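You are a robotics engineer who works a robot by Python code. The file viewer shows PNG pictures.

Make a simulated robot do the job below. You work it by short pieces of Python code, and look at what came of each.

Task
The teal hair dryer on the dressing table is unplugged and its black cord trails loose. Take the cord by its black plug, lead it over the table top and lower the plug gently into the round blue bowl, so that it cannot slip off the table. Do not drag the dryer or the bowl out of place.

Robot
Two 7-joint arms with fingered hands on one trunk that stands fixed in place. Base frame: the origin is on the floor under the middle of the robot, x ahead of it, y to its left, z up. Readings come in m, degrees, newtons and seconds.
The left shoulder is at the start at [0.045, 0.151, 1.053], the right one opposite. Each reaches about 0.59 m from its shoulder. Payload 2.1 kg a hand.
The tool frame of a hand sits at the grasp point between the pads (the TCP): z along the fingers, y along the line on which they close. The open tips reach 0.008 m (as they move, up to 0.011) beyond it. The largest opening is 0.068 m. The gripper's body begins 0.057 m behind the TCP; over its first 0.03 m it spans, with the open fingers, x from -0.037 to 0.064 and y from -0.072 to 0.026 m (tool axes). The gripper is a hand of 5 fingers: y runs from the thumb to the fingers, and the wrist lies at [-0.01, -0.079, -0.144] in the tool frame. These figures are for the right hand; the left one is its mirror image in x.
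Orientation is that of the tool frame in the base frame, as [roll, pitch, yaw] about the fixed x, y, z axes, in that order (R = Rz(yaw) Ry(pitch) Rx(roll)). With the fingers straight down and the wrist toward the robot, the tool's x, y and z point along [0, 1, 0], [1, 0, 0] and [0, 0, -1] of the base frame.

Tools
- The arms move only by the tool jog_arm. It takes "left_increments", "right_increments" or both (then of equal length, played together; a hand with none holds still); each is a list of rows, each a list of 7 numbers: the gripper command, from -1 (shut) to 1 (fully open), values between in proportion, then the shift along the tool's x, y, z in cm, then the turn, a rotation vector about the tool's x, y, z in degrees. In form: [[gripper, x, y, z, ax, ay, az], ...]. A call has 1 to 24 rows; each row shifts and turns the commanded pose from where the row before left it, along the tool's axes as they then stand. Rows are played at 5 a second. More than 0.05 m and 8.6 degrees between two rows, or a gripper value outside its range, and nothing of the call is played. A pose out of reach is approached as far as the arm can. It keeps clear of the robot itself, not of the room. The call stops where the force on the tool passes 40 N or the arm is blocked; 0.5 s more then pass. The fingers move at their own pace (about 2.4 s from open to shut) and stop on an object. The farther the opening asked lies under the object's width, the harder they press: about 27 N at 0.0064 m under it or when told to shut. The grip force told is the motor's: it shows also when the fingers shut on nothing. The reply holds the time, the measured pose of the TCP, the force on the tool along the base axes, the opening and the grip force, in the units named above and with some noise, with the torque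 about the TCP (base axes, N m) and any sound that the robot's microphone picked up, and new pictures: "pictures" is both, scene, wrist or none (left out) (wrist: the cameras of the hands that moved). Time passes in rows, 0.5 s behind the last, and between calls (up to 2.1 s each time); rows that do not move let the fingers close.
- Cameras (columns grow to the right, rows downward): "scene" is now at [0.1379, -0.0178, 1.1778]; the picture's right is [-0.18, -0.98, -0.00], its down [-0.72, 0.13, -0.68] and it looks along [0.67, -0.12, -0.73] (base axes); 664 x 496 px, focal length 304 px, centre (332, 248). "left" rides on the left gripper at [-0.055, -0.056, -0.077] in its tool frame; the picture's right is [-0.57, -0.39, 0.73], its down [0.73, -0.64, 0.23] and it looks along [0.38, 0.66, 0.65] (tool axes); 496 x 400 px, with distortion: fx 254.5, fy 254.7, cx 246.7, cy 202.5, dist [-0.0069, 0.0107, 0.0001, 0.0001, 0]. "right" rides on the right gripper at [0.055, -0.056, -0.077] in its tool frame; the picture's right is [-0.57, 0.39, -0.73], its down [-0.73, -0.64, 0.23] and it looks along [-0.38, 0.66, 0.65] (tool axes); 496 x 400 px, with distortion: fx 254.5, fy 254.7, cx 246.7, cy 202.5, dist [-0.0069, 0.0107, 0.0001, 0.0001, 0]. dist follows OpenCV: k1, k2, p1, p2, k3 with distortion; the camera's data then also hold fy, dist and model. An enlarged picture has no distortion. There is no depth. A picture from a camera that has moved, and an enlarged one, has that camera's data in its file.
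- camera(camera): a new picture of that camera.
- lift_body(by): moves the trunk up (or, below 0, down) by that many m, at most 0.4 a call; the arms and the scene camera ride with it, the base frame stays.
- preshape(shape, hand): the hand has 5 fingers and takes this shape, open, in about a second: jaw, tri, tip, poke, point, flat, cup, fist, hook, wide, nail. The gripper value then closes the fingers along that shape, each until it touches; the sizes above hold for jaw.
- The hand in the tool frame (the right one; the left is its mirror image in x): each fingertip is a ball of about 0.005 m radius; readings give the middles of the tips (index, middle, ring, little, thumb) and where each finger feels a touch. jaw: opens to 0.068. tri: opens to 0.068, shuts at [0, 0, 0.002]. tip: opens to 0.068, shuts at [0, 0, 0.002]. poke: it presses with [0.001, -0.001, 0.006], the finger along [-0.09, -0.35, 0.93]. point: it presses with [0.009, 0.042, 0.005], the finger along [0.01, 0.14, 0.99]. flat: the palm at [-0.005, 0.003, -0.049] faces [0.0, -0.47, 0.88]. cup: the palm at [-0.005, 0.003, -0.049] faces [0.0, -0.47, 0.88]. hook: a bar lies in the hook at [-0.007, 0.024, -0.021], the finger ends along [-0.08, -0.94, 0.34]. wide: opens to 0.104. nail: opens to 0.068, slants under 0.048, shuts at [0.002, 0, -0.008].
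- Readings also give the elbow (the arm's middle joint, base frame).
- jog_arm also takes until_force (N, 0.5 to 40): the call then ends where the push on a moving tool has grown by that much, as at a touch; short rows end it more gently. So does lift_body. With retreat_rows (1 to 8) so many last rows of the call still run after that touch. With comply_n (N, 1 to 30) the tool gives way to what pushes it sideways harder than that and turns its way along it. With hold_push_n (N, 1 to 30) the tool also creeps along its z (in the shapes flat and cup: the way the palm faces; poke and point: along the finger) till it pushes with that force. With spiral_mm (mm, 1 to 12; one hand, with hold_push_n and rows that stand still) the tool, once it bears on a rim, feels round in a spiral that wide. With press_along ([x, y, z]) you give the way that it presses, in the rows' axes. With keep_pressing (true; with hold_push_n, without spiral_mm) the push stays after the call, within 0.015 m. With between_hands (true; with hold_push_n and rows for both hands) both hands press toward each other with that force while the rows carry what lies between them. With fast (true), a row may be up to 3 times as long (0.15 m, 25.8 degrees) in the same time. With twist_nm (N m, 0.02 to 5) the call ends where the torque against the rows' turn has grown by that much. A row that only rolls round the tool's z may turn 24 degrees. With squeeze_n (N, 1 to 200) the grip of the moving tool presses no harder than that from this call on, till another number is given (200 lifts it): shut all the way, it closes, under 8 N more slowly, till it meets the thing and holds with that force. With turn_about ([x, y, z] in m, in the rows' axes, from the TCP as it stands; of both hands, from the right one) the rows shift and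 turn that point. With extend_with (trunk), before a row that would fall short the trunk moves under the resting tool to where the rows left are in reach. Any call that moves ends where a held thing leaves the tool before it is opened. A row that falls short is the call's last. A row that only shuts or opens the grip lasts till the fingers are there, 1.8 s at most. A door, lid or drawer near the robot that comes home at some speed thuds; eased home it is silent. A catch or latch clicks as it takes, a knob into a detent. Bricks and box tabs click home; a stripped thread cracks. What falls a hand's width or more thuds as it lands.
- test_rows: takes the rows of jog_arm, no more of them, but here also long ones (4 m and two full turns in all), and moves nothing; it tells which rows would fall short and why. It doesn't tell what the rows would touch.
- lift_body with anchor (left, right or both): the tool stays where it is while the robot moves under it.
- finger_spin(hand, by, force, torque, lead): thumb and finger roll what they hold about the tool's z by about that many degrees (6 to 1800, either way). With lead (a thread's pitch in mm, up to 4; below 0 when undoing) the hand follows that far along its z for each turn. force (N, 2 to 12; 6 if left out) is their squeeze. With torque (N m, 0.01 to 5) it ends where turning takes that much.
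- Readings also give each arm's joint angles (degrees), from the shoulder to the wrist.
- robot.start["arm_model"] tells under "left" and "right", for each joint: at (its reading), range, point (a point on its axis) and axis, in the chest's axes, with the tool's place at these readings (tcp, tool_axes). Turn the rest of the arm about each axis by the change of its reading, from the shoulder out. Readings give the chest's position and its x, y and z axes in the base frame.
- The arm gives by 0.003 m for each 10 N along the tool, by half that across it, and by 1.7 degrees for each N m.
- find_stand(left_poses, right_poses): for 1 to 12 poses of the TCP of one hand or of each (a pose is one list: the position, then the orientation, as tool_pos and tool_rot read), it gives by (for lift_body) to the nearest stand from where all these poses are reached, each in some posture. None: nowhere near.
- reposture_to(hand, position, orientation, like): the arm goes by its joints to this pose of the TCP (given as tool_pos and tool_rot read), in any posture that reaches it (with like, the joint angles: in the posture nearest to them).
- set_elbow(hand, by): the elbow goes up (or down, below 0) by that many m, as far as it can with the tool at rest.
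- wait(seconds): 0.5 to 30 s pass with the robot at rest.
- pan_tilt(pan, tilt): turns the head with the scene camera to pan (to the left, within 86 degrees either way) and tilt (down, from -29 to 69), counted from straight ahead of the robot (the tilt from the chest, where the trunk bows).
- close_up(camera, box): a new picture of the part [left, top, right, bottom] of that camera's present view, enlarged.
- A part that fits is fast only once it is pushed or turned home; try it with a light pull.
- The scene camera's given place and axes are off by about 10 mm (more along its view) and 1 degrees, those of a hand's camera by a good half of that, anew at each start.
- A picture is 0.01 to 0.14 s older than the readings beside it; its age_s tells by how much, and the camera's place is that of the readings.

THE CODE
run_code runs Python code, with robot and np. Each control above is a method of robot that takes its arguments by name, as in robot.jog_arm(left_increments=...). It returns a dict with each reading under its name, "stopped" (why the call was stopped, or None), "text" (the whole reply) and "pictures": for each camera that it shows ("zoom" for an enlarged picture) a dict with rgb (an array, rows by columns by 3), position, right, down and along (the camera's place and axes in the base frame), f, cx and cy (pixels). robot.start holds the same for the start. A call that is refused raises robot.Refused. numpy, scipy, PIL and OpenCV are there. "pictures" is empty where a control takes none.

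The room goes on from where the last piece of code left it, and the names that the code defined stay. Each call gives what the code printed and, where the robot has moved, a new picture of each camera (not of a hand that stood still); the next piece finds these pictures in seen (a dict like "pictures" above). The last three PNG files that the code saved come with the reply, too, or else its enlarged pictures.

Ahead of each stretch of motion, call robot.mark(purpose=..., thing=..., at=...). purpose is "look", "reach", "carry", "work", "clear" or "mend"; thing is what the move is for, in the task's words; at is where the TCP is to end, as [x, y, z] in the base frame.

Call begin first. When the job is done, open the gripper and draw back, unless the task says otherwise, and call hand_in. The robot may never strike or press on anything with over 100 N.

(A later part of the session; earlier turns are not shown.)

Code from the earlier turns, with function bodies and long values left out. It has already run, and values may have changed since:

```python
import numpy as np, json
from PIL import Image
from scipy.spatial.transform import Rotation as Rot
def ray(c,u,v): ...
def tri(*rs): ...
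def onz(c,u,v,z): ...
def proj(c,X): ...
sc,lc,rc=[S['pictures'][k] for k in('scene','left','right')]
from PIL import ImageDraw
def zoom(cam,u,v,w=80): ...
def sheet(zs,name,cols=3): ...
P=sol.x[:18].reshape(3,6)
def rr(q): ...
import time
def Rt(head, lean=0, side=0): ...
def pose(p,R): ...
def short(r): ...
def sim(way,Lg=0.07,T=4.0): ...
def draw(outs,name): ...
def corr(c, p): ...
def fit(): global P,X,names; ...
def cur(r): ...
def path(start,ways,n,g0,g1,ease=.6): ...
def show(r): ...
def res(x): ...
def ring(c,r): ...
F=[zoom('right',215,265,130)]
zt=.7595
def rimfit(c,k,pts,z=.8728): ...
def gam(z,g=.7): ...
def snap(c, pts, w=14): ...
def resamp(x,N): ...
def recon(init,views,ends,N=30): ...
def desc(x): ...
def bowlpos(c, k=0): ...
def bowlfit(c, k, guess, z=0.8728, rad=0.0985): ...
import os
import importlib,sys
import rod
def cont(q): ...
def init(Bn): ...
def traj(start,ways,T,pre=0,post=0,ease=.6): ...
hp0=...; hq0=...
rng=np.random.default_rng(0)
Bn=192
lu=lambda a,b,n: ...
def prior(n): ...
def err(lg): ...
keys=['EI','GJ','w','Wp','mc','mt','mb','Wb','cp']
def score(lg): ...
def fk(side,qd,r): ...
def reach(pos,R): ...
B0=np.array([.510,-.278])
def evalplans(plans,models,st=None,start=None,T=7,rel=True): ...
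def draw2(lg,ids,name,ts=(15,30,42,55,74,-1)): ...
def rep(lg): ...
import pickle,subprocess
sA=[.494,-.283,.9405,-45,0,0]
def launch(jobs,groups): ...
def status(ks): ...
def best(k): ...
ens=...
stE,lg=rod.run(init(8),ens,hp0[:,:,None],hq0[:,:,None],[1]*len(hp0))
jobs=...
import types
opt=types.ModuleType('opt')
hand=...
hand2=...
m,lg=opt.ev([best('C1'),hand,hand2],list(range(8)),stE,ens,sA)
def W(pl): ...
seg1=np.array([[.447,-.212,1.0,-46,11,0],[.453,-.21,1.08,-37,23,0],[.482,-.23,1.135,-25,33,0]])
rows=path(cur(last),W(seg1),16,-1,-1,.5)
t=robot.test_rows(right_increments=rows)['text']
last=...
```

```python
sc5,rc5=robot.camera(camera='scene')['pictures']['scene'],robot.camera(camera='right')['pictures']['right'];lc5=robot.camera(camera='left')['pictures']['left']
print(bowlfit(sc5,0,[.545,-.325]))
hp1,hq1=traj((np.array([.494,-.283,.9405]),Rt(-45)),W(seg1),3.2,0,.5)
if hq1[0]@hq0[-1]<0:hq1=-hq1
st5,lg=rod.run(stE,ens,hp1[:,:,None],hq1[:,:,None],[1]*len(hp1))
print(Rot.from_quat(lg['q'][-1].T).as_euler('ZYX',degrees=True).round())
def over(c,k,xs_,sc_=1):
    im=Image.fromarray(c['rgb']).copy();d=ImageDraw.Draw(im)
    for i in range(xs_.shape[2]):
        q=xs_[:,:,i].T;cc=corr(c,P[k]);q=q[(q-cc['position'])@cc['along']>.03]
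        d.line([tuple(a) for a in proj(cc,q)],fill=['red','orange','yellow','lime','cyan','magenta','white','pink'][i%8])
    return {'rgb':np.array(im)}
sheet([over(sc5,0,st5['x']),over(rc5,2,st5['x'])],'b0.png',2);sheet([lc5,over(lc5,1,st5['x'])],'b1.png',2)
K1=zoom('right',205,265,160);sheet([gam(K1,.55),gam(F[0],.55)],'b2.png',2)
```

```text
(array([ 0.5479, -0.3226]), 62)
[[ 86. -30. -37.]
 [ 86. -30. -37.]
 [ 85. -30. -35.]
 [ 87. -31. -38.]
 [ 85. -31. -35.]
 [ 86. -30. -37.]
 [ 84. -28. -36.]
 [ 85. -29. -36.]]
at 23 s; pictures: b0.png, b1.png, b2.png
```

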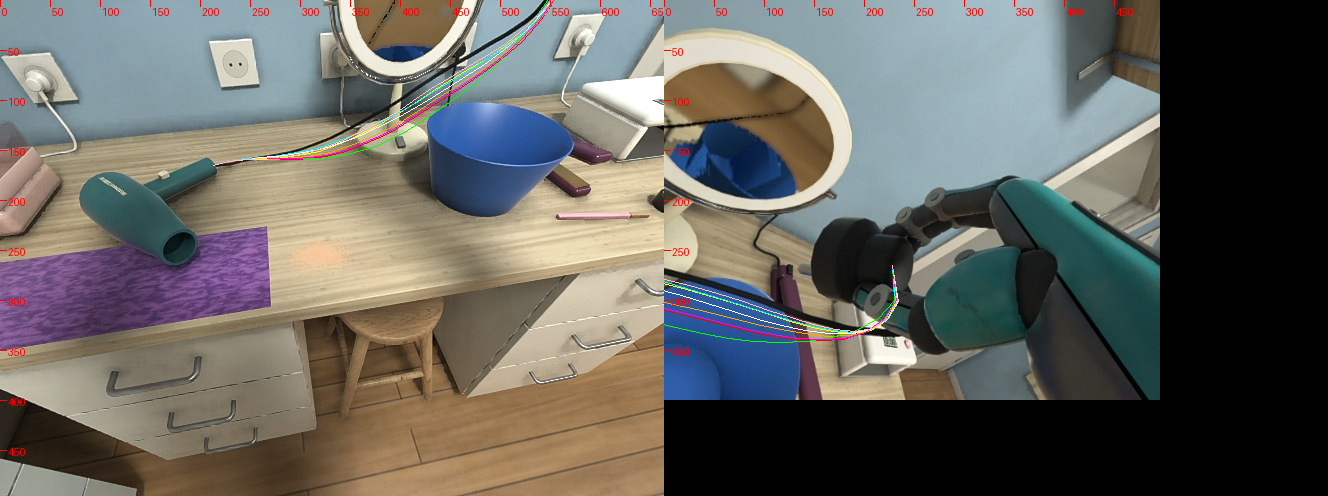

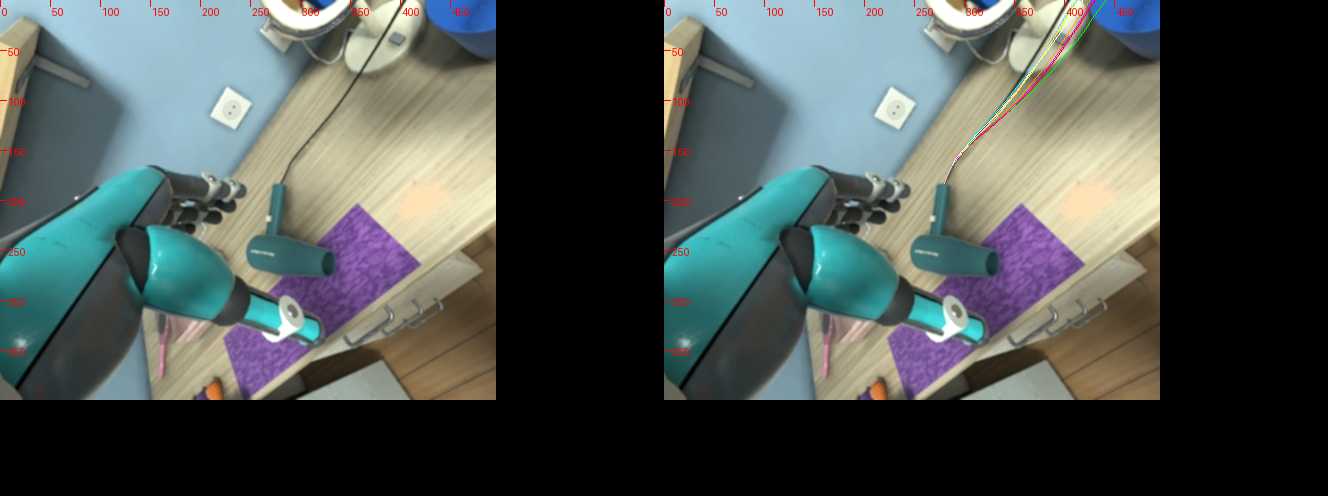

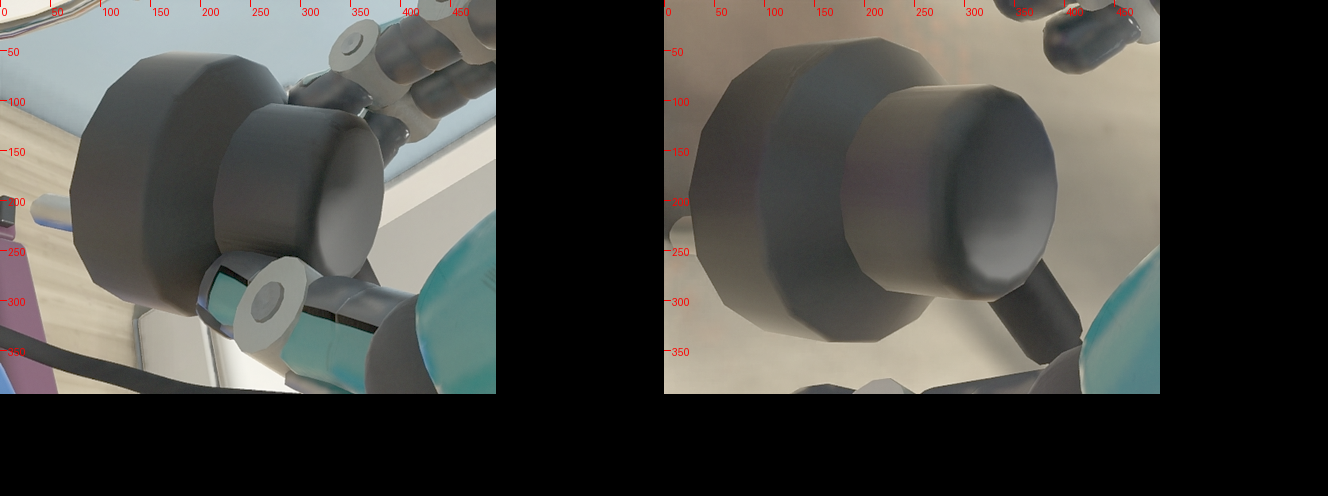

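```python
v5=[(sc5,0,snap(sc5,[(235,162),(265,157),(300,149),(335,135),(370,117),(410,93),(490,44),(520,26),(540,9)],5)),(lc5,1,snap(lc5,[(286,171),(297,156),(315,134),(335,109),(357,76),(372,50),(385,25)],5)),(rc5,2,[(3,271),(50,285),(100,301),(150,319),(190,330),(230,333)])]
def raysof(views):
    rs=[ray(corr(c,P[k]),u,v) for c,k,pts in views for u,v in pts];return np.array([a for a,b in rs]),np.array([b for a,b in rs])
def rayerr(x,RS):
    Pp,Dd=RS;x=np.transpose(x,(2,1,0));q=x[:,None]-Pp[None,:,None];q=q-(q*Dd[None,:,None]).sum(3)[...,None]*Dd[None,:,None]
    a=q[:,:,:-1];e=q[:,:,1:]-a;t=np.clip(-(a*e).sum(3)/((e*e).sum(3)+1e-12),0,1);return np.sqrt((np.linalg.norm(a+t[...,None]*e,axis=3).min(2)**2).mean(1))
RS5=raysof(v5)
HPa=np.vstack([hp0,hp1[1:]]);HQa=cont(np.vstack([hq0,hq1[1:]]));n0=len(hp0)-1;marks=[(len(HPa)-2,RS5,None)]
lo=np.log([3e-4,2e-4,.1,.25,.3,.3,.25,.35,.1]);hi=np.log([4e-3,5e-3,.7,.45,1,1,.8,1.5,3])
def score2(lg):
    s=score({k:v[:n0] for k,v in lg.items()})
    for t,RS,b in marks:
        s=s+1.5*np.nan_to_num(rayerr(lg['x'][t],RS),nan=1)
        if b is not None: s=s+.5*np.nan_to_num(np.linalg.norm(lg['b'][t]-np.array(b)[:,None],axis=0),nan=1)
    return s
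def refit(pr,its=5):
    pool=None
    for it in range(its):
        _,lg=rod.run(init(len(pr['EI'])),pr,HPa[:,:,None],HQa[:,:,None],[1]*len(HPa))
        if pool is None: pool,ps_=pr,score2(lg)
        else: ps_=np.r_[ps_,score2(lg)];pool={k:np.r_[pool[k],pr[k]] for k in pool}
        o=np.argsort(ps_)[:24];A_=np.log(np.array([pool[k][o] for k in keys])).T
        new=np.clip(A_[rng.integers(0,24,Bn)]+.6*rng.multivariate_normal(np.zeros(9),np.cov(A_.T),Bn),lo,hi)
        pr={k:np.exp(new[:,i]) for i,k in enumerate(keys)};pr['al']=np.clip(rng.choice(pool['al'][o],Bn)+rng.normal(0,.2,Bn),0,1);pr['dm']=np.full(Bn,3.)
    o=np.argsort(ps_)[[0,1,2,4,7,11,16,22]];return {k:v[o] for k,v in pool.items()}
pr=prior(Bn);pr['w']=lu(.1,.5,Bn);pr['cp']=lu(.2,3,Bn)
ens2=refit(pr,6)
st5,lg=rod.run(init(8),ens2,HPa[:,:,None],HQa[:,:,None],[1]*len(HPa));e5=rayerr(lg['x'][-1],RS5);E_=np.array(err({k:v[:n0] for k,v in lg.items()}))
for i in range(8):print(E_[:,i].round(3),e5[i].round(3),lg['b'][-1][:,i].round(3),Rot.from_quat(lg['q'][-1][:,i]).as_euler('ZYX',degrees=True).round(),{k:float('%.2g'%v[i]) for k,v in ens2.items()})
st5['b'][:]=np.array([[.5465],[-.3235]])
s5=[.481,-.23,1.135,-25,33,0]
m,lg=opt.ev([best('C1')[2:],hand[2:],best('C2')[2:]],list(range(8)),st5,ens2,s5,T=5)
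[print(a,v.reshape(3,8).round(3)) for a,v in m.items() if a in('tip','end','max','pr','pz','clr','mir')]
draw2(lg,[0,8,16],'sim.png',ts=(0,15,25,35,50,-1))
```

```text
[0.003 0.006 0.006 0.006] 0.002 [ 0.54  -0.324] [ 76. -17. -33.] {'EI': 0.00083, 'GJ': 0.00087, 'al': 1.0, 'w': 0.2, 'Wp': 0.42, 'mc': 0.54, 'mt': 0.86, 'mb': 0.32, 'Wb': 0.45, 'dm': 3.0, 'cp': 0.54}
[0.003 0.006 0.007 0.007] 0.002 [ 0.54  -0.325] [ 80. -22. -34.] {'EI': 0.00086, 'GJ': 0.00078, 'al': 0.97, 'w': 0.18, 'Wp': 0.42, 'mc': 0.75, 'mt': 0.85, 'mb': 0.28, 'Wb': 0.5, 'dm': 3.0, 'cp': 0.33}
[0.003 0.007 0.006 0.007] 0.002 [ 0.54  -0.325] [ 77. -18. -33.] {'EI': 0.00099, 'GJ': 0.00095, 'al': 1.0, 'w': 0.22, 'Wp': 0.36, 'mc': 0.58, 'mt': 0.85, 'mb': 0.26, 'Wb': 0.61, 'dm': 3.0, 'cp': 0.58}
[0.003 0.008 0.006 0.007] 0.002 [ 0.541 -0.329] [ 76. -17. -33.] {'EI': 0.00093, 'GJ': 0.00088, 'al': 1.0, 'w': 0.21, 'Wp': 0.37, 'mc': 0.55, 'mt': 0.85, 'mb': 0.32, 'Wb': 0.43, 'dm': 3.0, 'cp': 0.6}
[0.003 0.007 0.006 0.007] 0.003 [ 0.54  -0.327] [ 79. -21. -34.] {'EI': 0.00096, 'GJ': 0.00086, 'al': 1.0, 'w': 0.19, 'Wp': 0.38, 'mc': 0.7, 'mt': 0.9, 'mb': 0.29, 'Wb': 0.52, 'dm': 3.0, 'cp': 0.4}
[0.003 0.006 0.008 0.009] 0.002 [ 0.538 -0.32 ] [ 75. -16. -33.] {'EI': 0.00088, 'GJ': 0.00089, 'al': 0.96, 'w': 0.2, 'Wp': 0.39, 'mc': 0.48, 'mt': 0.83, 'mb': 0.43, 'Wb': 0.35, 'dm': 3.0, 'cp': 0.69}
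[0.004 0.007 0.006 0.007] 0.003 [ 0.539 -0.327] [ 77. -18. -33.] {'EI': 0.0011, 'GJ': 0.001, 'al': 0.92, 'w': 0.22, 'Wp': 0.36, 'mc': 0.6, 'mt': 0.79, 'mb': 0.29, 'Wb': 0.59, 'dm': 3.0, 'cp': 0.64}
[0.003 0.008 0.007 0.008] 0.002 [ 0.539 -0.327] [ 78. -21. -33.] {'EI': 0.0012, 'GJ': 0.001, 'al': 0.97, 'w': 0.25, 'Wp': 0.35, 'mc': 0.63, 'mt': 0.73, 'mb': 0.31, 'Wb': 0.56, 'dm': 3.0, 'cp': 0.55}
clr [[0.009 0.009 0.009 0.009 0.009 0.008 0.009 0.009]
 [0.005 0.006 0.005 0.005 0.006 0.005 0.005 0.006]
 [0.009 0.01  0.009 0.009 0.01  0.009 0.009 0.009]]
tip [[0.385 0.377 0.327 0.392 0.37  0.466 0.347 0.381]
 [0.378 0.358 0.335 0.37  0.359 0.462 0.337 0.395]
 [0.391 0.411 0.352 0.424 0.381 0.48  0.375 0.414]]
end [[0.004 0.002 0.003 0.004 0.002 0.004 0.003 0.002]
 [0.008 0.006 0.007 0.008 0.006 0.008 0.008 0.007]
 [0.004 0.002 0.003 0.004 0.002 0.004 0.003 0.002]]
max [[0.058 0.058 0.058 0.058 0.058 0.058 0.058 0.058]
 [0.058 0.058 0.058 0.058 0.058 0.058 0.058 0.058]
 [0.058 0.058 0.058 0.058 0.058 0.058 0.058 0.058]]
pr [[0.06  0.06  0.059 0.06  0.06  0.059 0.059 0.06 ]
 [0.059 0.06  0.059 0.059 0.059 0.059 0.059 0.059]
 [0.06  0.06  0.06  0.06  0.06  0.06  0.06  0.06 ]]
pz [[0.024 0.025 0.025 0.024 0.025 0.023 0.024 0.024]
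 [0.023 0.024 0.023 0.023 0.024 0.024 0.024 0.023]
 [0.025 0.025 0.025 0.024 0.025 0.024 0.024 0.024]]
mir [[0.027 0.028 0.027 0.027 0.029 0.026 0.026 0.026]
 [0.021 0.023 0.021 0.021 0.023 0.016 0.02  0.02 ]
 [0.028 0.028 0.028 0.028 0.028 0.028 0.026 0.026]]
at 23 s; pictures: sim.png
```

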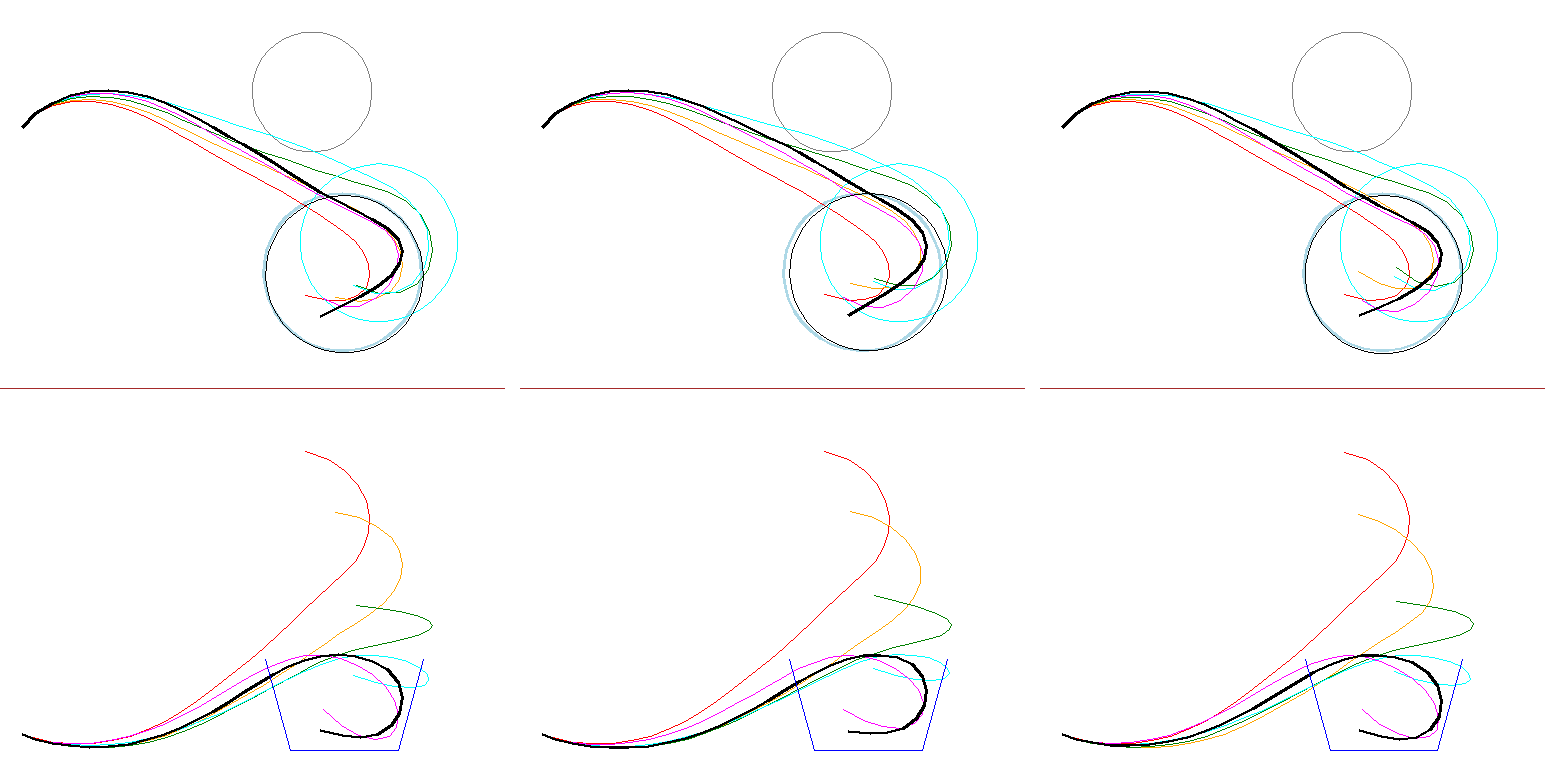

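```python
seg2=np.array([[.498,-.26,1.04,-27,28,-3],[.507,-.293,.905,-28,10,-12]])
m,lg=opt.ev([np.vstack([seg2,[[.475,-.25,.81,-24,-11,10]]])],list(range(8)),st5,ens2,s5,T=5)
[print(a,v.round(3)) for a,v in m.items() if a in('tip','end','max','pr','pz','clr','mir')]
rows=path(cur(last),W(seg2),16,-1,-1,.6)
t=robot.test_rows(right_increments=rows)['text'];print(t)
if t.startswith('every') and m['tip'].max()<.7 and m['end'].max()<.015:
    robot.mark(purpose='carry',thing='black plug',at=[.507,-.293,.905])
    last=robot.jog_arm(right_increments=rows);show(last)
```

```text
clr [0.009 0.01  0.009 0.009 0.01  0.008 0.009 0.009]
tip [0.427 0.42  0.359 0.432 0.413 0.538 0.379 0.421]
end [0.004 0.003 0.004 0.004 0.003 0.004 0.003 0.002]
max [0.058 0.058 0.058 0.058 0.058 0.058 0.058 0.058]
pr [0.06  0.06  0.06  0.059 0.06  0.059 0.059 0.059]
pz [0.024 0.024 0.024 0.024 0.024 0.023 0.023 0.024]
mir [0.023 0.024 0.023 0.023 0.024 0.022 0.023 0.023]
every row is in reach
right fingertips at the last pose, as now bent (base frame): [[0.521, -0.292, 0.902], [0.515, -0.3, 0.904], [0.496, -0.293, 0.948], [0.492, -0.299, 0.953], [0.494, -0.283, 0.898]]
time_s: 26.6
right_tool_pos: [0.5083, -0.2936, 0.9054]
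right_tool_rot: [169.8, 11.6, 59.7]
right_contact_force: [1.0, 0.8, 0.4]
right_torque: [-0.01, 0.05, 0.0]
right_gripper_width: 0.0141
right_gripper_force: 8.6
right_shape: tri
right_fingertips: [[0.0057, 0.0108, 0.0026], [-0.0055, 0.0095, 0.0015], [-0.0157, -0.0031, -0.0433], [-0.0243, -0.0033, -0.0461], [-0.0002, -0.0166, 0.0018]]
right_touch: [[0.0055, 0.0079, 0.0029], [-0.005, 0.0073, 0.0021], -, -, [0.0003, -0.0149, 0.0018]]
right_joint angles: [118.7, 42.6, -103.4, 66.4, 58.6, -74.3, 52.4]
right_elbow: [0.2258, -0.278, 1.0094]
right joints allow a turn about the tool's z of: [40.0, -60.0]
trunk travel left (down, up): [-0.2, 0.704]
chest position: [0.043, -0.001, 0.9603]
chest axes: [[0.9848, 0.0002, -0.1736], [0.0, 1.0, 0.0014], [0.1736, -0.0013, 0.9848]]
head pan, tilt: [-10.2, 46.8]
at 27 s; pictures: scene, right
```

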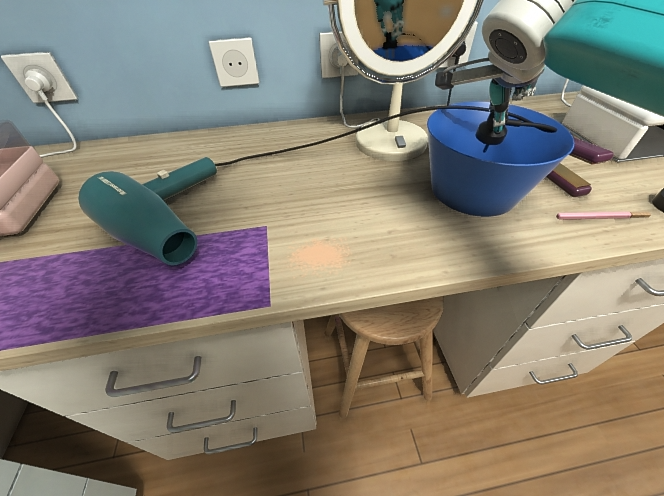

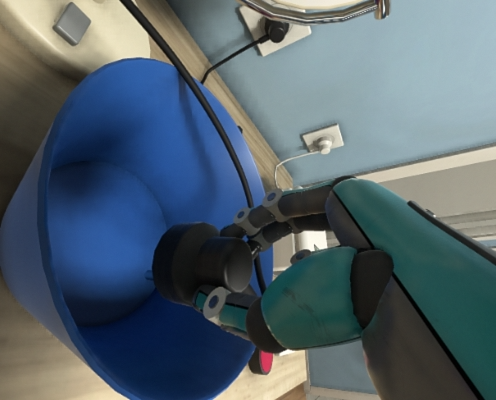

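```python
sc6,rc6,lc6=[robot.camera(camera=k)['pictures'][k] for k in('scene','right','left')]
L1=robot.close_up(camera='scene',box=[400,20,600,170])['pictures']['zoom']
L2=robot.close_up(camera='scene',box=[420,35,530,117])['pictures']['zoom']
print(bowlfit(L1,0,[.545,-.325]),bowlfit(rc6,2,[.545,-.325]))
hp2,hq2=traj((np.array(s5[:3]),Rt(*s5[3:])),W(seg2),3.2,0,.4)
HPa=np.vstack([HPa,hp2[1:]]);HQa=cont(np.vstack([HQa,hq2[1:]]))
st6,lg=rod.run(st5,ens2,hp2[:,:,None],hq2[:,:,None],[1]*len(hp2))
sheet([over(sc6,0,st6['x']),over(rc6,2,st6['x'])],'b0.png',2)
p,R=cur(last)
def sph(z,k=0):
    im=Image.fromarray(z['rgb']).copy();d=ImageDraw.Draw(im)
    for s in opt.SP:
        t=p+R.apply(s[:3]);u,v=proj(corr(z,P[k]),t);rad=s[3]*z['f']/((t-z['position'])@z['along']);d.ellipse([u-rad,v-rad,u+rad,v+rad],outline='red')
    u,v=proj(corr(z,P[k]),p+R.apply([.055,-.056,-.077]));d.ellipse([u-3,v-3,u+3,v+3],fill='yellow')
    return {'rgb':np.array(im)}
sheet([sph(L1),sph(L2)],'b1.png',2)
```

```text
(array([ 0.5477, -0.3235]), 58) (array([ 0.5453, -0.3252]), 44)
at 27 s; pictures: b0.png, b1.png
```

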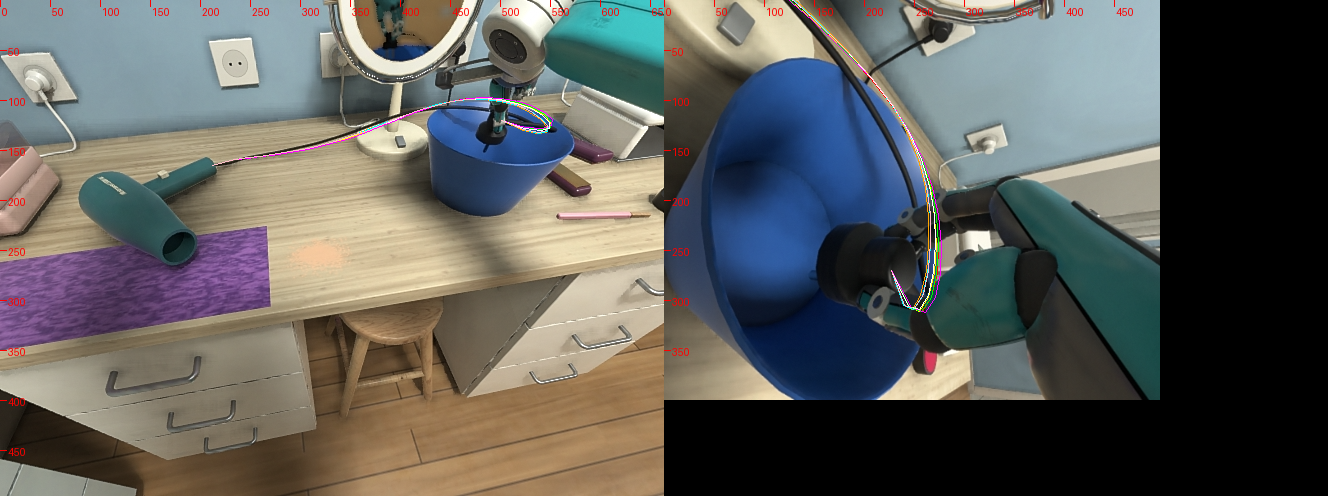

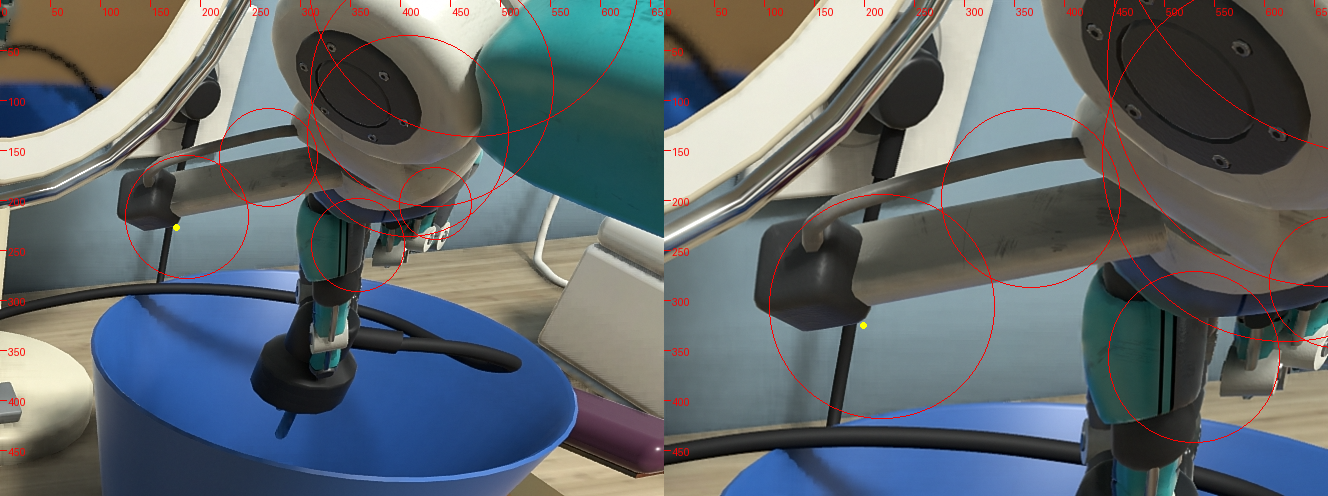

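```python
s=open('rod.py').read()
s=s.replace("def wall(Q,V,rad,kc,cap):","mem={}\n    def wall(Q,V,rad,kc,cap):").replace("F=np.zeros_like(Q);i=np.nonzero(d<rad)","F=np.zeros_like(Q);i=np.nonzero(d<rad);old=mem.get(cap,F);mem[cap]=np.zeros_like(Q)")
s=s.replace("F[ii]=fn*nn-ut*np.minimum(pr['mc'][i[-1]]*fn/s,cap)","ft=old[ii]-100*dt*ut;ft-=(ft*nn).sum(0)*nn;f2=ft-.3*ut;g=np.minimum(pr['mc'][i[-1]]*fn/(np.sqrt((f2*f2).sum(0))+1e-9),1);mem[cap][ii]=ft*g;F[ii]=fn*nn+f2*g")
open('rod.py','w').write(s)
rod=types.ModuleType('rod');exec(s,rod.__dict__)
v6=[(sc6,0,snap(sc6,[(235,161),(265,156),(300,148),(335,138),(370,124),(410,112)],4)),(L1,0,[(5,311),(100,294),(200,290),(280,296),(380,318),(440,339),(514,364),(430,350)]),(rc6,2,[(128,3),(160,40),(190,80),(215,118),(235,158),(248,195),(258,270)])]
marks.append((len(HPa)-2,raysof(v6),None))
pr=prior(Bn);pr['w']=lu(.12,.35,Bn);pr['cp']=lu(.3,1.5,Bn);pr['EI']=lu(5e-4,2.5e-3,Bn);pr['GJ']=pr['EI']*lu(.5,1.5,Bn);pr['al']=rng.uniform(.6,1.2,Bn).clip(0,1)
ens3=refit(pr,5)
st6,lg=rod.run(init(8),ens3,HPa[:,:,None],HQa[:,:,None],[1]*len(HPa));e5=rayerr(lg['x'][-1],marks[-1][1]);E_=np.array(err({k:v[:n0] for k,v in lg.items()}))
for i in range(8):print(E_[:,i].round(3),e5[i].round(3),lg['b'][-1][:,i].round(3),Rot.from_quat(lg['q'][-1][:,i]).as_euler('ZYX',degrees=True).round(),{k:float('%.2g'%v[i]) for k,v in ens3.items()})
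sheet([over(L1,0,st6['x']),over(rc6,2,st6['x'])],'b0.png',2)
```

```text
[0.003 0.009 0.005 0.005] 0.01 [ 0.541 -0.327] [ 65. -11. -10.] {'EI': 0.0011, 'GJ': 0.0012, 'al': 0.99, 'w': 0.24, 'Wp': 0.37, 'mc': 0.32, 'mt': 0.65, 'mb': 0.28, 'Wb': 0.55, 'dm': 3.0, 'cp': 0.7}
[0.004 0.009 0.006 0.005] 0.009 [ 0.541 -0.325] [ 66. -16. -10.] {'EI': 0.0011, 'GJ': 0.00097, 'al': 0.95, 'w': 0.2, 'Wp': 0.37, 'mc': 0.3, 'mt': 0.76, 'mb': 0.28, 'Wb': 0.5, 'dm': 3.0, 'cp': 0.46}
[0.004 0.008 0.006 0.007] 0.01 [ 0.539 -0.326] [ 65.  -5. -10.] {'EI': 0.0014, 'GJ': 0.0014, 'al': 0.75, 'w': 0.26, 'Wp': 0.4, 'mc': 0.35, 'mt': 0.61, 'mb': 0.33, 'Wb': 0.59, 'dm': 3.0, 'cp': 1.7}
[0.004 0.008 0.006 0.01 ] 0.009 [ 0.538 -0.33 ] [ 65.  -8. -10.] {'EI': 0.0013, 'GJ': 0.00072, 'al': 0.76, 'w': 0.2, 'Wp': 0.43, 'mc': 0.5, 'mt': 0.78, 'mb': 0.26, 'Wb': 0.52, 'dm': 3.0, 'cp': 1.0}
[0.004 0.008 0.008 0.008] 0.01 [ 0.538 -0.325] [ 65.  -9. -10.] {'EI': 0.0011, 'GJ': 0.0013, 'al': 0.79, 'w': 0.24, 'Wp': 0.42, 'mc': 0.43, 'mt': 0.63, 'mb': 0.34, 'Wb': 0.56, 'dm': 3.0, 'cp': 0.84}
[0.003 0.008 0.006 0.005] 0.011 [ 0.541 -0.323] [ 64.  -4. -10.] {'EI': 0.0011, 'GJ': 0.0014, 'al': 1.0, 'w': 0.28, 'Wp': 0.45, 'mc': 0.3, 'mt': 0.65, 'mb': 0.29, 'Wb': 0.63, 'dm': 3.0, 'cp': 1.4}
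[0.004 0.008 0.006 0.007] 0.01 [ 0.539 -0.324] [ 66.  -8. -10.] {'EI': 0.0016, 'GJ': 0.0016, 'al': 0.74, 'w': 0.27, 'Wp': 0.43, 'mc': 0.3, 'mt': 0.66, 'mb': 0.36, 'Wb': 0.64, 'dm': 3.0, 'cp': 1.4}
[0.003 0.011 0.006 0.007] 0.01 [ 0.544 -0.331] [ 65.  -8. -10.] {'EI': 0.0011, 'GJ': 0.0014, 'al': 0.9, 'w': 0.27, 'Wp': 0.37, 'mc': 0.3, 'mt': 0.53, 'mb': 0.34, 'Wb': 0.46, 'dm': 3.0, 'cp': 0.92}
at 27 s; pictures: b0.png
```

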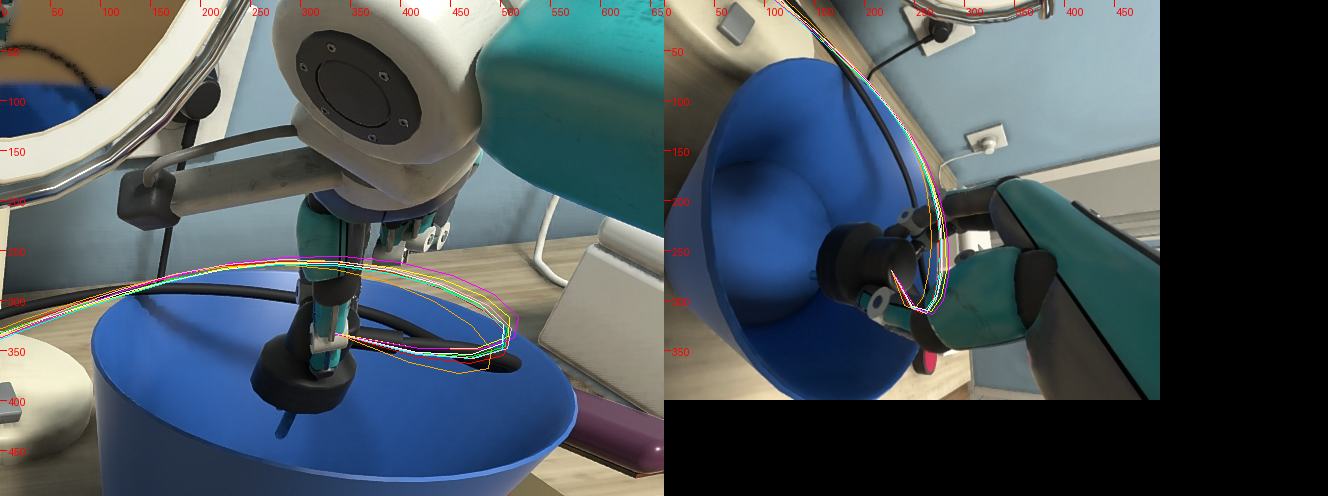

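```python
st6['b'][:]=np.array([[.5465],[-.324]])
ens3['mc'][[1,5]]=.7;ens3['mb'][[2,5]]=.5
s=open('opt.py').read()
s=s.replace("[.052,-.056,-.08,.02],[.03,-.055,-.095,.015],[0,-.028,-.05,.016]","[.058,-.061,-.085,.011],[.035,-.05,-.088,.009],[0,-.025,-.045,.013],[0,-.024,0,.006]")
s=s.replace("    P=lambda v","""    cm=x[:,:,-1]+np.transpose(rod.rv(np.transpose(lg['q'],(1,0,2)),np.array([0,0,-.016])[:,None,None]),(1,0,2));m['drop']=np.linalg.norm(cm[-1]-cm[-12],axis=0);m['dz']=cm[-12,2]-cm[-1,2];m['Fm']=np.linalg.norm(lg['F'],axis=1).max(0)
    P=lambda v""").replace("+1.0*m['len']","+2.0*m['len']+15*m['drop']+P(m['Fm']-1)").replace("sg[-1,2]=0","sg[-1,2]=.003")
open('opt.py','w').write(s)
sys.modules['rod']=rod;opt=types.ModuleType('opt');exec(s,opt.__dict__)
pickle.dump(dict(st6=st6,ens=ens3),open('m.pkl','wb'))
s6=[.5075,-.293,.905,-28,10,-12]
cands=[
[[.505,-.29,.86,-28,3,-5],[.49,-.27,.828,-28,-3,2],[.476,-.25,.808,-28,-8,8]],
[[.505,-.29,.855,-28,3,-5],[.474,-.245,.825,-28,-3,2],[.485,-.258,.806,-28,-6,6]],
[[.505,-.29,.855,-22,3,-5],[.474,-.245,.825,-10,-3,2],[.485,-.258,.806,0,-6,6]],
[[.505,-.29,.855,-22,3,-10],[.474,-.245,.825,-10,-5,-10],[.485,-.258,.806,0,-10,-10]],
[[.505,-.29,.855,-18,0,-5],[.474,-.245,.825,0,-10,2],[.482,-.258,.806,10,-15,10]],
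]
m,lg=opt.ev(np.array(cands),list(range(8)),st6,ens3,s6,T=4.5)
[print(a,v.reshape(len(cands),8).round(3)) for a,v in m.items() if a in('tip','end','pz','clr','mir','drop','dz','reach')]
jobs={'D1':dict(st='st6',start=s6,models=[0,1,2,5],it=12,sg=.4,T=4.5,mu=cands[1]),'D2':dict(st='st6',start=s6,models=[0,1,2,5],it=12,sg=.4,T=4.5,mu=cands[2])}
procs=launch(jobs,[['D1'],['D2']]);time.sleep(105);status(jobs);print(open('D1.log').read())
```

```text
reach [[0.387 0.387 0.387 0.387 0.387 0.387 0.387 0.387]
 [0.386 0.386 0.386 0.386 0.386 0.386 0.386 0.386]
 [0.387 0.387 0.387 0.387 0.387 0.387 0.387 0.387]
 [0.386 0.386 0.386 0.386 0.386 0.386 0.386 0.386]
 [0.418 0.418 0.418 0.418 0.418 0.418 0.418 0.418]]
clr [[-0.003 -0.002 -0.004 -0.003 -0.003 -0.006 -0.003 -0.003]
 [-0.003 -0.003 -0.005 -0.003 -0.003 -0.006 -0.003 -0.003]
 [-0.001 -0.    -0.004 -0.002 -0.002 -0.004 -0.002 -0.002]
 [-0.002 -0.001 -0.005 -0.003 -0.003 -0.005 -0.003 -0.003]
 [ 0.002  0.002 -0.001  0.002  0.001 -0.001  0.001  0.002]]
tip [[0.311 0.43  0.562 0.335 0.357 0.973 0.332 0.344]
 [0.417 0.474 0.627 0.389 0.399 1.008 0.455 0.468]
 [0.613 0.614 0.663 0.632 0.639 1.043 0.706 0.76 ]
 [0.512 0.618 0.676 0.523 0.532 1.051 0.584 0.604]
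 [0.667 0.655 0.654 0.679 0.694 1.111 0.716 0.816]]
end [[0.005 0.004 0.007 0.008 0.006 0.012 0.006 0.005]
 [0.006 0.005 0.009 0.007 0.007 0.011 0.007 0.006]
 [0.008 0.006 0.007 0.006 0.005 0.009 0.006 0.005]
 [0.008 0.008 0.01  0.009 0.009 0.012 0.009 0.009]
 [0.005 0.006 0.006 0.005 0.004 0.014 0.005 0.005]]
pz [[0.023 0.034 0.033 0.037 0.038 0.049 0.033 0.03 ]
 [0.023 0.034 0.032 0.036 0.037 0.04  0.032 0.037]
 [0.04  0.04  0.032 0.032 0.032 0.038 0.032 0.032]
 [0.031 0.032 0.031 0.032 0.031 0.031 0.031 0.031]
 [0.031 0.039 0.031 0.032 0.032 0.048 0.031 0.031]]
mir [[ 0.019  0.012 -0.012 -0.007  0.002  0.02  -0.012  0.01 ]
 [ 0.014  0.012 -0.012 -0.002  0.002  0.003 -0.012  0.004]
 [ 0.001  0.01  -0.012 -0.011 -0.011  0.017 -0.012 -0.016]
 [-0.015 -0.002 -0.012 -0.012 -0.012 -0.006 -0.012 -0.017]
 [-0.013  0.003 -0.012 -0.01  -0.01   0.02  -0.012 -0.016]]
drop [[0.017 0.009 0.017 0.009 0.007 0.006 0.018 0.012]
 [0.017 0.014 0.016 0.012 0.012 0.01  0.016 0.013]
 [0.011 0.011 0.013 0.013 0.015 0.009 0.014 0.017]
 [0.016 0.014 0.011 0.012 0.013 0.012 0.012 0.014]
 [0.018 0.011 0.013 0.014 0.015 0.002 0.015 0.017]]
dz [[ 0.014  0.009  0.011  0.009  0.007 -0.001  0.012  0.01 ]
 [ 0.012  0.006  0.01   0.006  0.005  0.003  0.01   0.004]
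 [ 0.005  0.004  0.01   0.01   0.01   0.003  0.01   0.01 ]
 [ 0.009  0.009  0.009  0.009  0.009  0.009  0.009  0.009]
 [ 0.011  0.006  0.01   0.011  0.011 -0.001  0.011  0.011]]
D1 11 1.06 1.06 1.28 {'reach': array([0.415, 0.415, 0.415, 0.415]), 'clr': array([0.003, 0.003, 0.001, 0.   ]), 'cc': array([0.034, 0.034, 0.034, 0.034]), 'tip': array([0.373, 0.339, 0.397, 0.469], dtype=float32), 'end': array([0.003, 0.005, 0.002, 0.007]), 'max': array([0.059, 0.059, 0.059, 0.059]), 'minx': array([0.463, 0.467, 0.463, 0.466], dtype=float32), 'pr': array([0.059, 0.058, 0.059, 0.059], dtype=float32), 'pz': array([0.024, 0.027, 0.024, 0.023], dtype=float32), 'len': array([0.184, 0.184, 0.184, 0.184]), 'lh': array([0.214, 0.214, 0.214, 0.214]), 'mir': array([0.022, 0.022, 0.018, 0.017], dtype=float32), 'drop': array([0.013, 0.011, 0.012, 0.011]), 'dz': array([0.009, 0.008, 0.008, 0.009]), 'Fm': array([0.432, 0.407, 0.627, 0.993]), 'cost': array([0.955, 0.931, 1.097, 1.237])}
[[  0.513  -0.308   0.839 -23.639  -1.849  -7.621]
 [  0.48   -0.267   0.823 -26.747 -20.45    6.032]
 [  0.484  -0.245   0.801 -28.621 -12.439  20.347]]
D2 11 0.91 0.91 1.13 {'reach': array([0.412, 0.412, 0.412, 0.412]), 'clr': array([0.006, 0.008, 0.003, 0.003]), 'cc': array([0.034, 0.034, 0.034, 0.034]), 'tip': array([0.373, 0.47 , 0.408, 0.48 ], dtype=float32), 'end': array([0.003, 0.004, 0.001, 0.008]), 'max': array([0.059, 0.059, 0.059, 0.059]), 'minx': array([0.457, 0.457, 0.461, 0.483], dtype=float32), 'pr': array([0.059, 0.059, 0.06 , 0.05 ], dtype=float32), 'pz': array([0.023, 0.024, 0.026, 0.047], dtype=float32), 'len': array([0.192, 0.192, 0.192, 0.192]), 'lh': array([0.213, 0.213, 0.213, 0.213]), 'mir': array([0.019, 0.022, 0.016, 0.02 ], dtype=float32), 'drop': array([0.016, 0.016, 0.012, 0.004]),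 'dz': array([ 0.011,  0.011,  0.009, -0.003]), 'Fm': array([0.412, 0.496, 0.781, 0.905]), 'cost': array([0.89 , 0.868, 1.027, 0.852])}
[[  0.522  -0.288   0.814 -14.741  -2.741  -5.165]
 [  0.484  -0.254   0.821 -15.03   -4.555  18.102]
 [  0.483  -0.249   0.802 -11.673 -12.976  25.203]]
at 27 s; pictures: none, as the robot has not moved
```

```python
seg3=np.array([[.512,-.297,.865,-25,4,-6],[.508,-.292,.83,-22,-2,2]])
rows=path(cur(last),W(seg3),9,-1,-1,.5)
t=robot.test_rows(right_increments=rows)['text'];print(t)
robot.mark(purpose='carry',thing='black plug',at=[.508,-.292,.83])
last=robot.jog_arm(right_increments=rows,until_force=3);show(last)
L3=robot.close_up(camera='scene',box=[380,70,610,242])['pictures']['zoom']
```

```text
every row is in reach
right fingertips at the last pose, as now bent (base frame): [[0.521, -0.289, 0.825], [0.514, -0.3, 0.826], [0.5, -0.307, 0.871], [0.498, -0.314, 0.874], [0.493, -0.285, 0.827]]
time_s: 30.0
right_tool_pos: [0.5073, -0.292, 0.8304]
right_tool_rot: [-178.3, -1.7, 68.2]
right_contact_force: [0.0, -0.7, -0.5]
right_torque: [-0.02, 0.0, 0.01]
right_gripper_width: 0.0152
right_gripper_force: 8.3
right_shape: tri
right_fingertips: [[0.0057, 0.0108, 0.0026], [-0.0055, 0.0095, 0.0015], [-0.0157, -0.0031, -0.0433], [-0.0243, -0.0033, -0.0461], [-0.0002, -0.0166, 0.0018]]
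right_touch: [[0.005, 0.0095, 0.003], [-0.0047, 0.0067, 0.0018], -, -, [0.0018, -0.0143, 0.0022]]
right_joint angles: [105.5, 46.5, -95.4, 58.2, 74.0, -61.1, 39.1]
right_elbow: [0.2259, -0.2885, 0.9713]
right joints allow a turn about the tool's z of: [50.0, -40.0]
trunk travel left (down, up): [-0.2, 0.704]
chest position: [0.0429, -0.0012, 0.9603]
chest axes: [[0.9848, 0.0003, -0.1735], [0.0, 1.0, 0.0016], [0.1735, -0.0016, 0.9848]]
head pan, tilt: [-10.2, 46.8]
at 30 s; pictures: scene, right, 534_zoom.png
```

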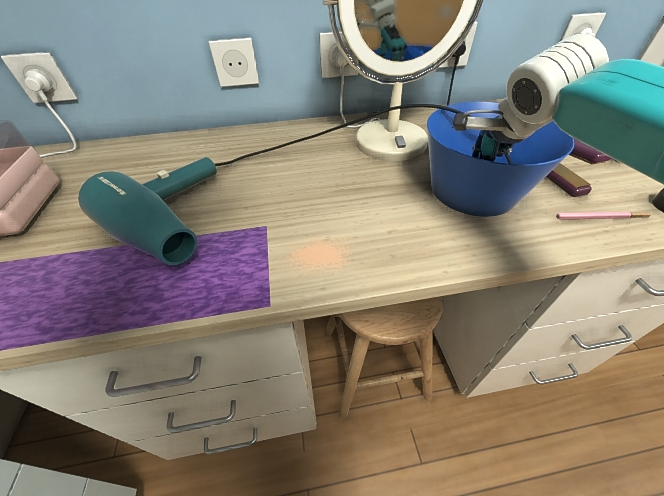

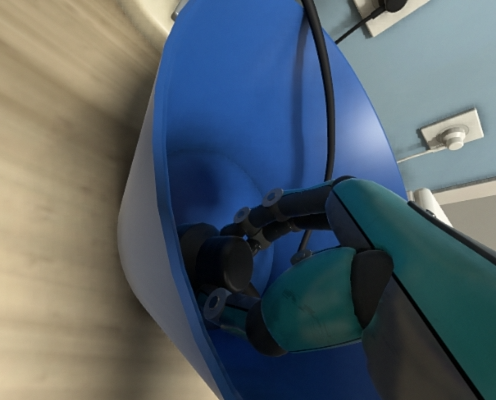

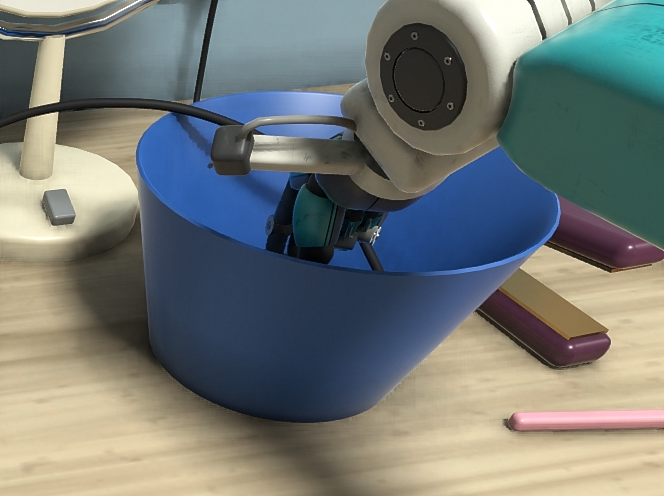

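```python
print(bowlfit(L3,0,[.545,-.325]))
seg4=np.array([[.502,-.283,.820,-21,-5,5],[.490,-.259,.815,-20,-9,8]])
rows=path(cur(last),W(seg4),10,-1,-1,.4)
robot.mark(purpose='mend',thing='round blue bowl',at=[.481,-.243,.812])
last=robot.jog_arm(right_increments=rows,until_force=4);show(last)
L4=robot.close_up(camera='scene',box=[380,70,610,242])['pictures']['zoom']
def ringov(z,k,cs):
    im=Image.fromarray(z['rgb']).copy();d=ImageDraw.Draw(im)
    for c,col in cs:
        d.line([tuple(q) for q in proj(corr(z,P[k]),ring([*c,.8728],.0985))],fill=col);d.line([tuple(q) for q in proj(corr(z,P[k]),ring([*c,zt],.068))],fill=col)
    return {'rgb':np.array(im)}
b=bowlfit(L4,0,[.525,-.298]);print(b)
sheet([L4,ringov(L4,0,[(B0,'lime'),(b[0],'red')])],'b0.png',2)
```

```text
(array([ 0.5474, -0.3228]), 37)
time_s: 32.4
right_tool_pos: [0.4904, -0.2587, 0.8128]
right_tool_rot: [-170.8, -8.0, 68.4]
right_contact_force: [-0.1, -0.6, -0.1]
right_torque: [-0.02, -0.07, -0.02]
right_gripper_width: 0.0144
right_gripper_force: 8.5
right_shape: tri
right_fingertips: [[0.0063, 0.0121, 0.0027], [-0.0072, 0.0093, 0.0019], [-0.0157, -0.0031, -0.0433], [-0.0243, -0.0033, -0.0461], [0.0005, -0.0171, 0.0027]]
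right_touch: [[0.0058, 0.0084, 0.0025], [-0.0047, 0.0073, 0.0037], -, -, [0.0005, -0.014, 0.002]]
right_joint angles: [102.8, 48.3, -92.6, 64.3, 79.8, -64.1, 42.3]
right_elbow: [0.2231, -0.2964, 0.9674]
right joints allow a turn about the tool's z of: [50.0, -50.0]
trunk travel left (down, up): [-0.2, 0.704]
chest position: [0.0429, -0.0012, 0.9603]
chest axes: [[0.9848, 0.0003, -0.1734], [0.0, 1.0, 0.0016], [0.1734, -0.0016, 0.9848]]
head pan, tilt: [-10.2, 46.8]
(array([ 0.5132, -0.2932]), 36)
at 32 s; pictures: scene, right, b0.png
```

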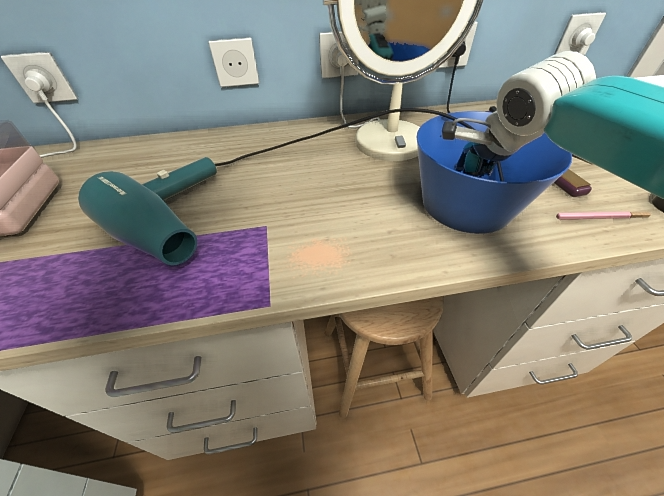

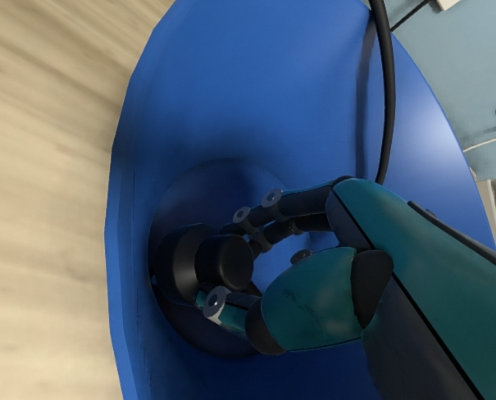

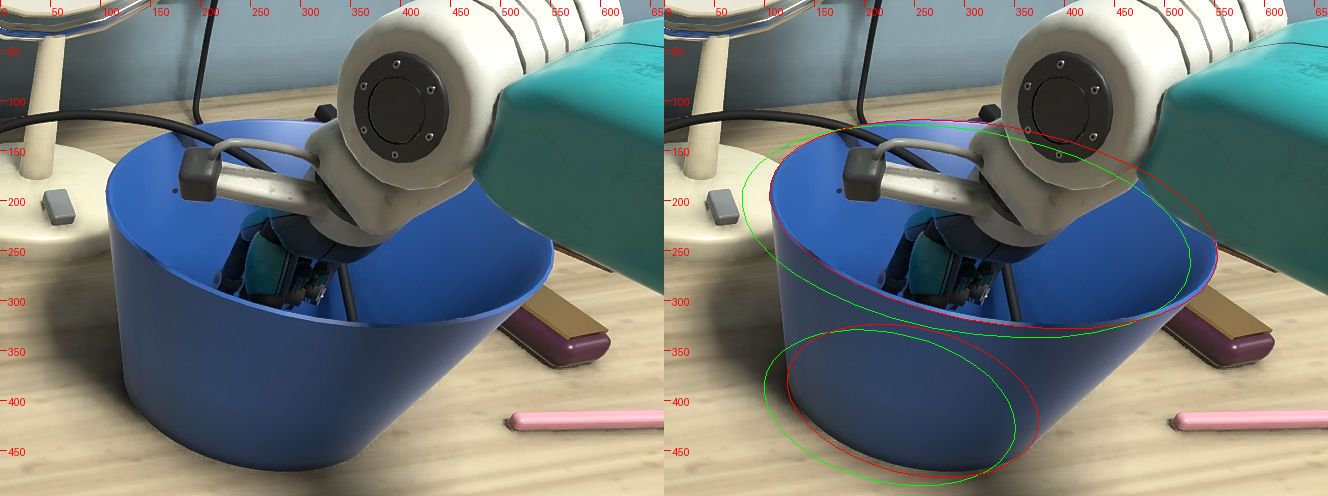

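```python
L5=robot.close_up(camera='scene',box=[380,70,610,242])['pictures']['zoom'];rc7=robot.camera(camera='right')['pictures']['right']
b=bowlfit(L5,0,[.515,-.295]);print(b)
sheet([ringov(L3,0,[([.5474,-.3228],'red')]),ringov(L5,0,[(b[0],'red')])],'b0.png',2)
K2=zoom('right',205,262,200)
Ll=zoom('left',440,50,125)
sheet([gam(K2,.5),ringov(rc7,2,[(b[0],'red')])],'b1.png',2)
sheet([ringov(Ll,1,[(b[0],'red'),(B0,'lime')]),ringov(lc,1,[(B0,'lime')])],'b2.png',2)
```

```text
(array([ 0.5132, -0.2932]), 36)
at 32 s; pictures: b0.png, b1.png, b2.png
```

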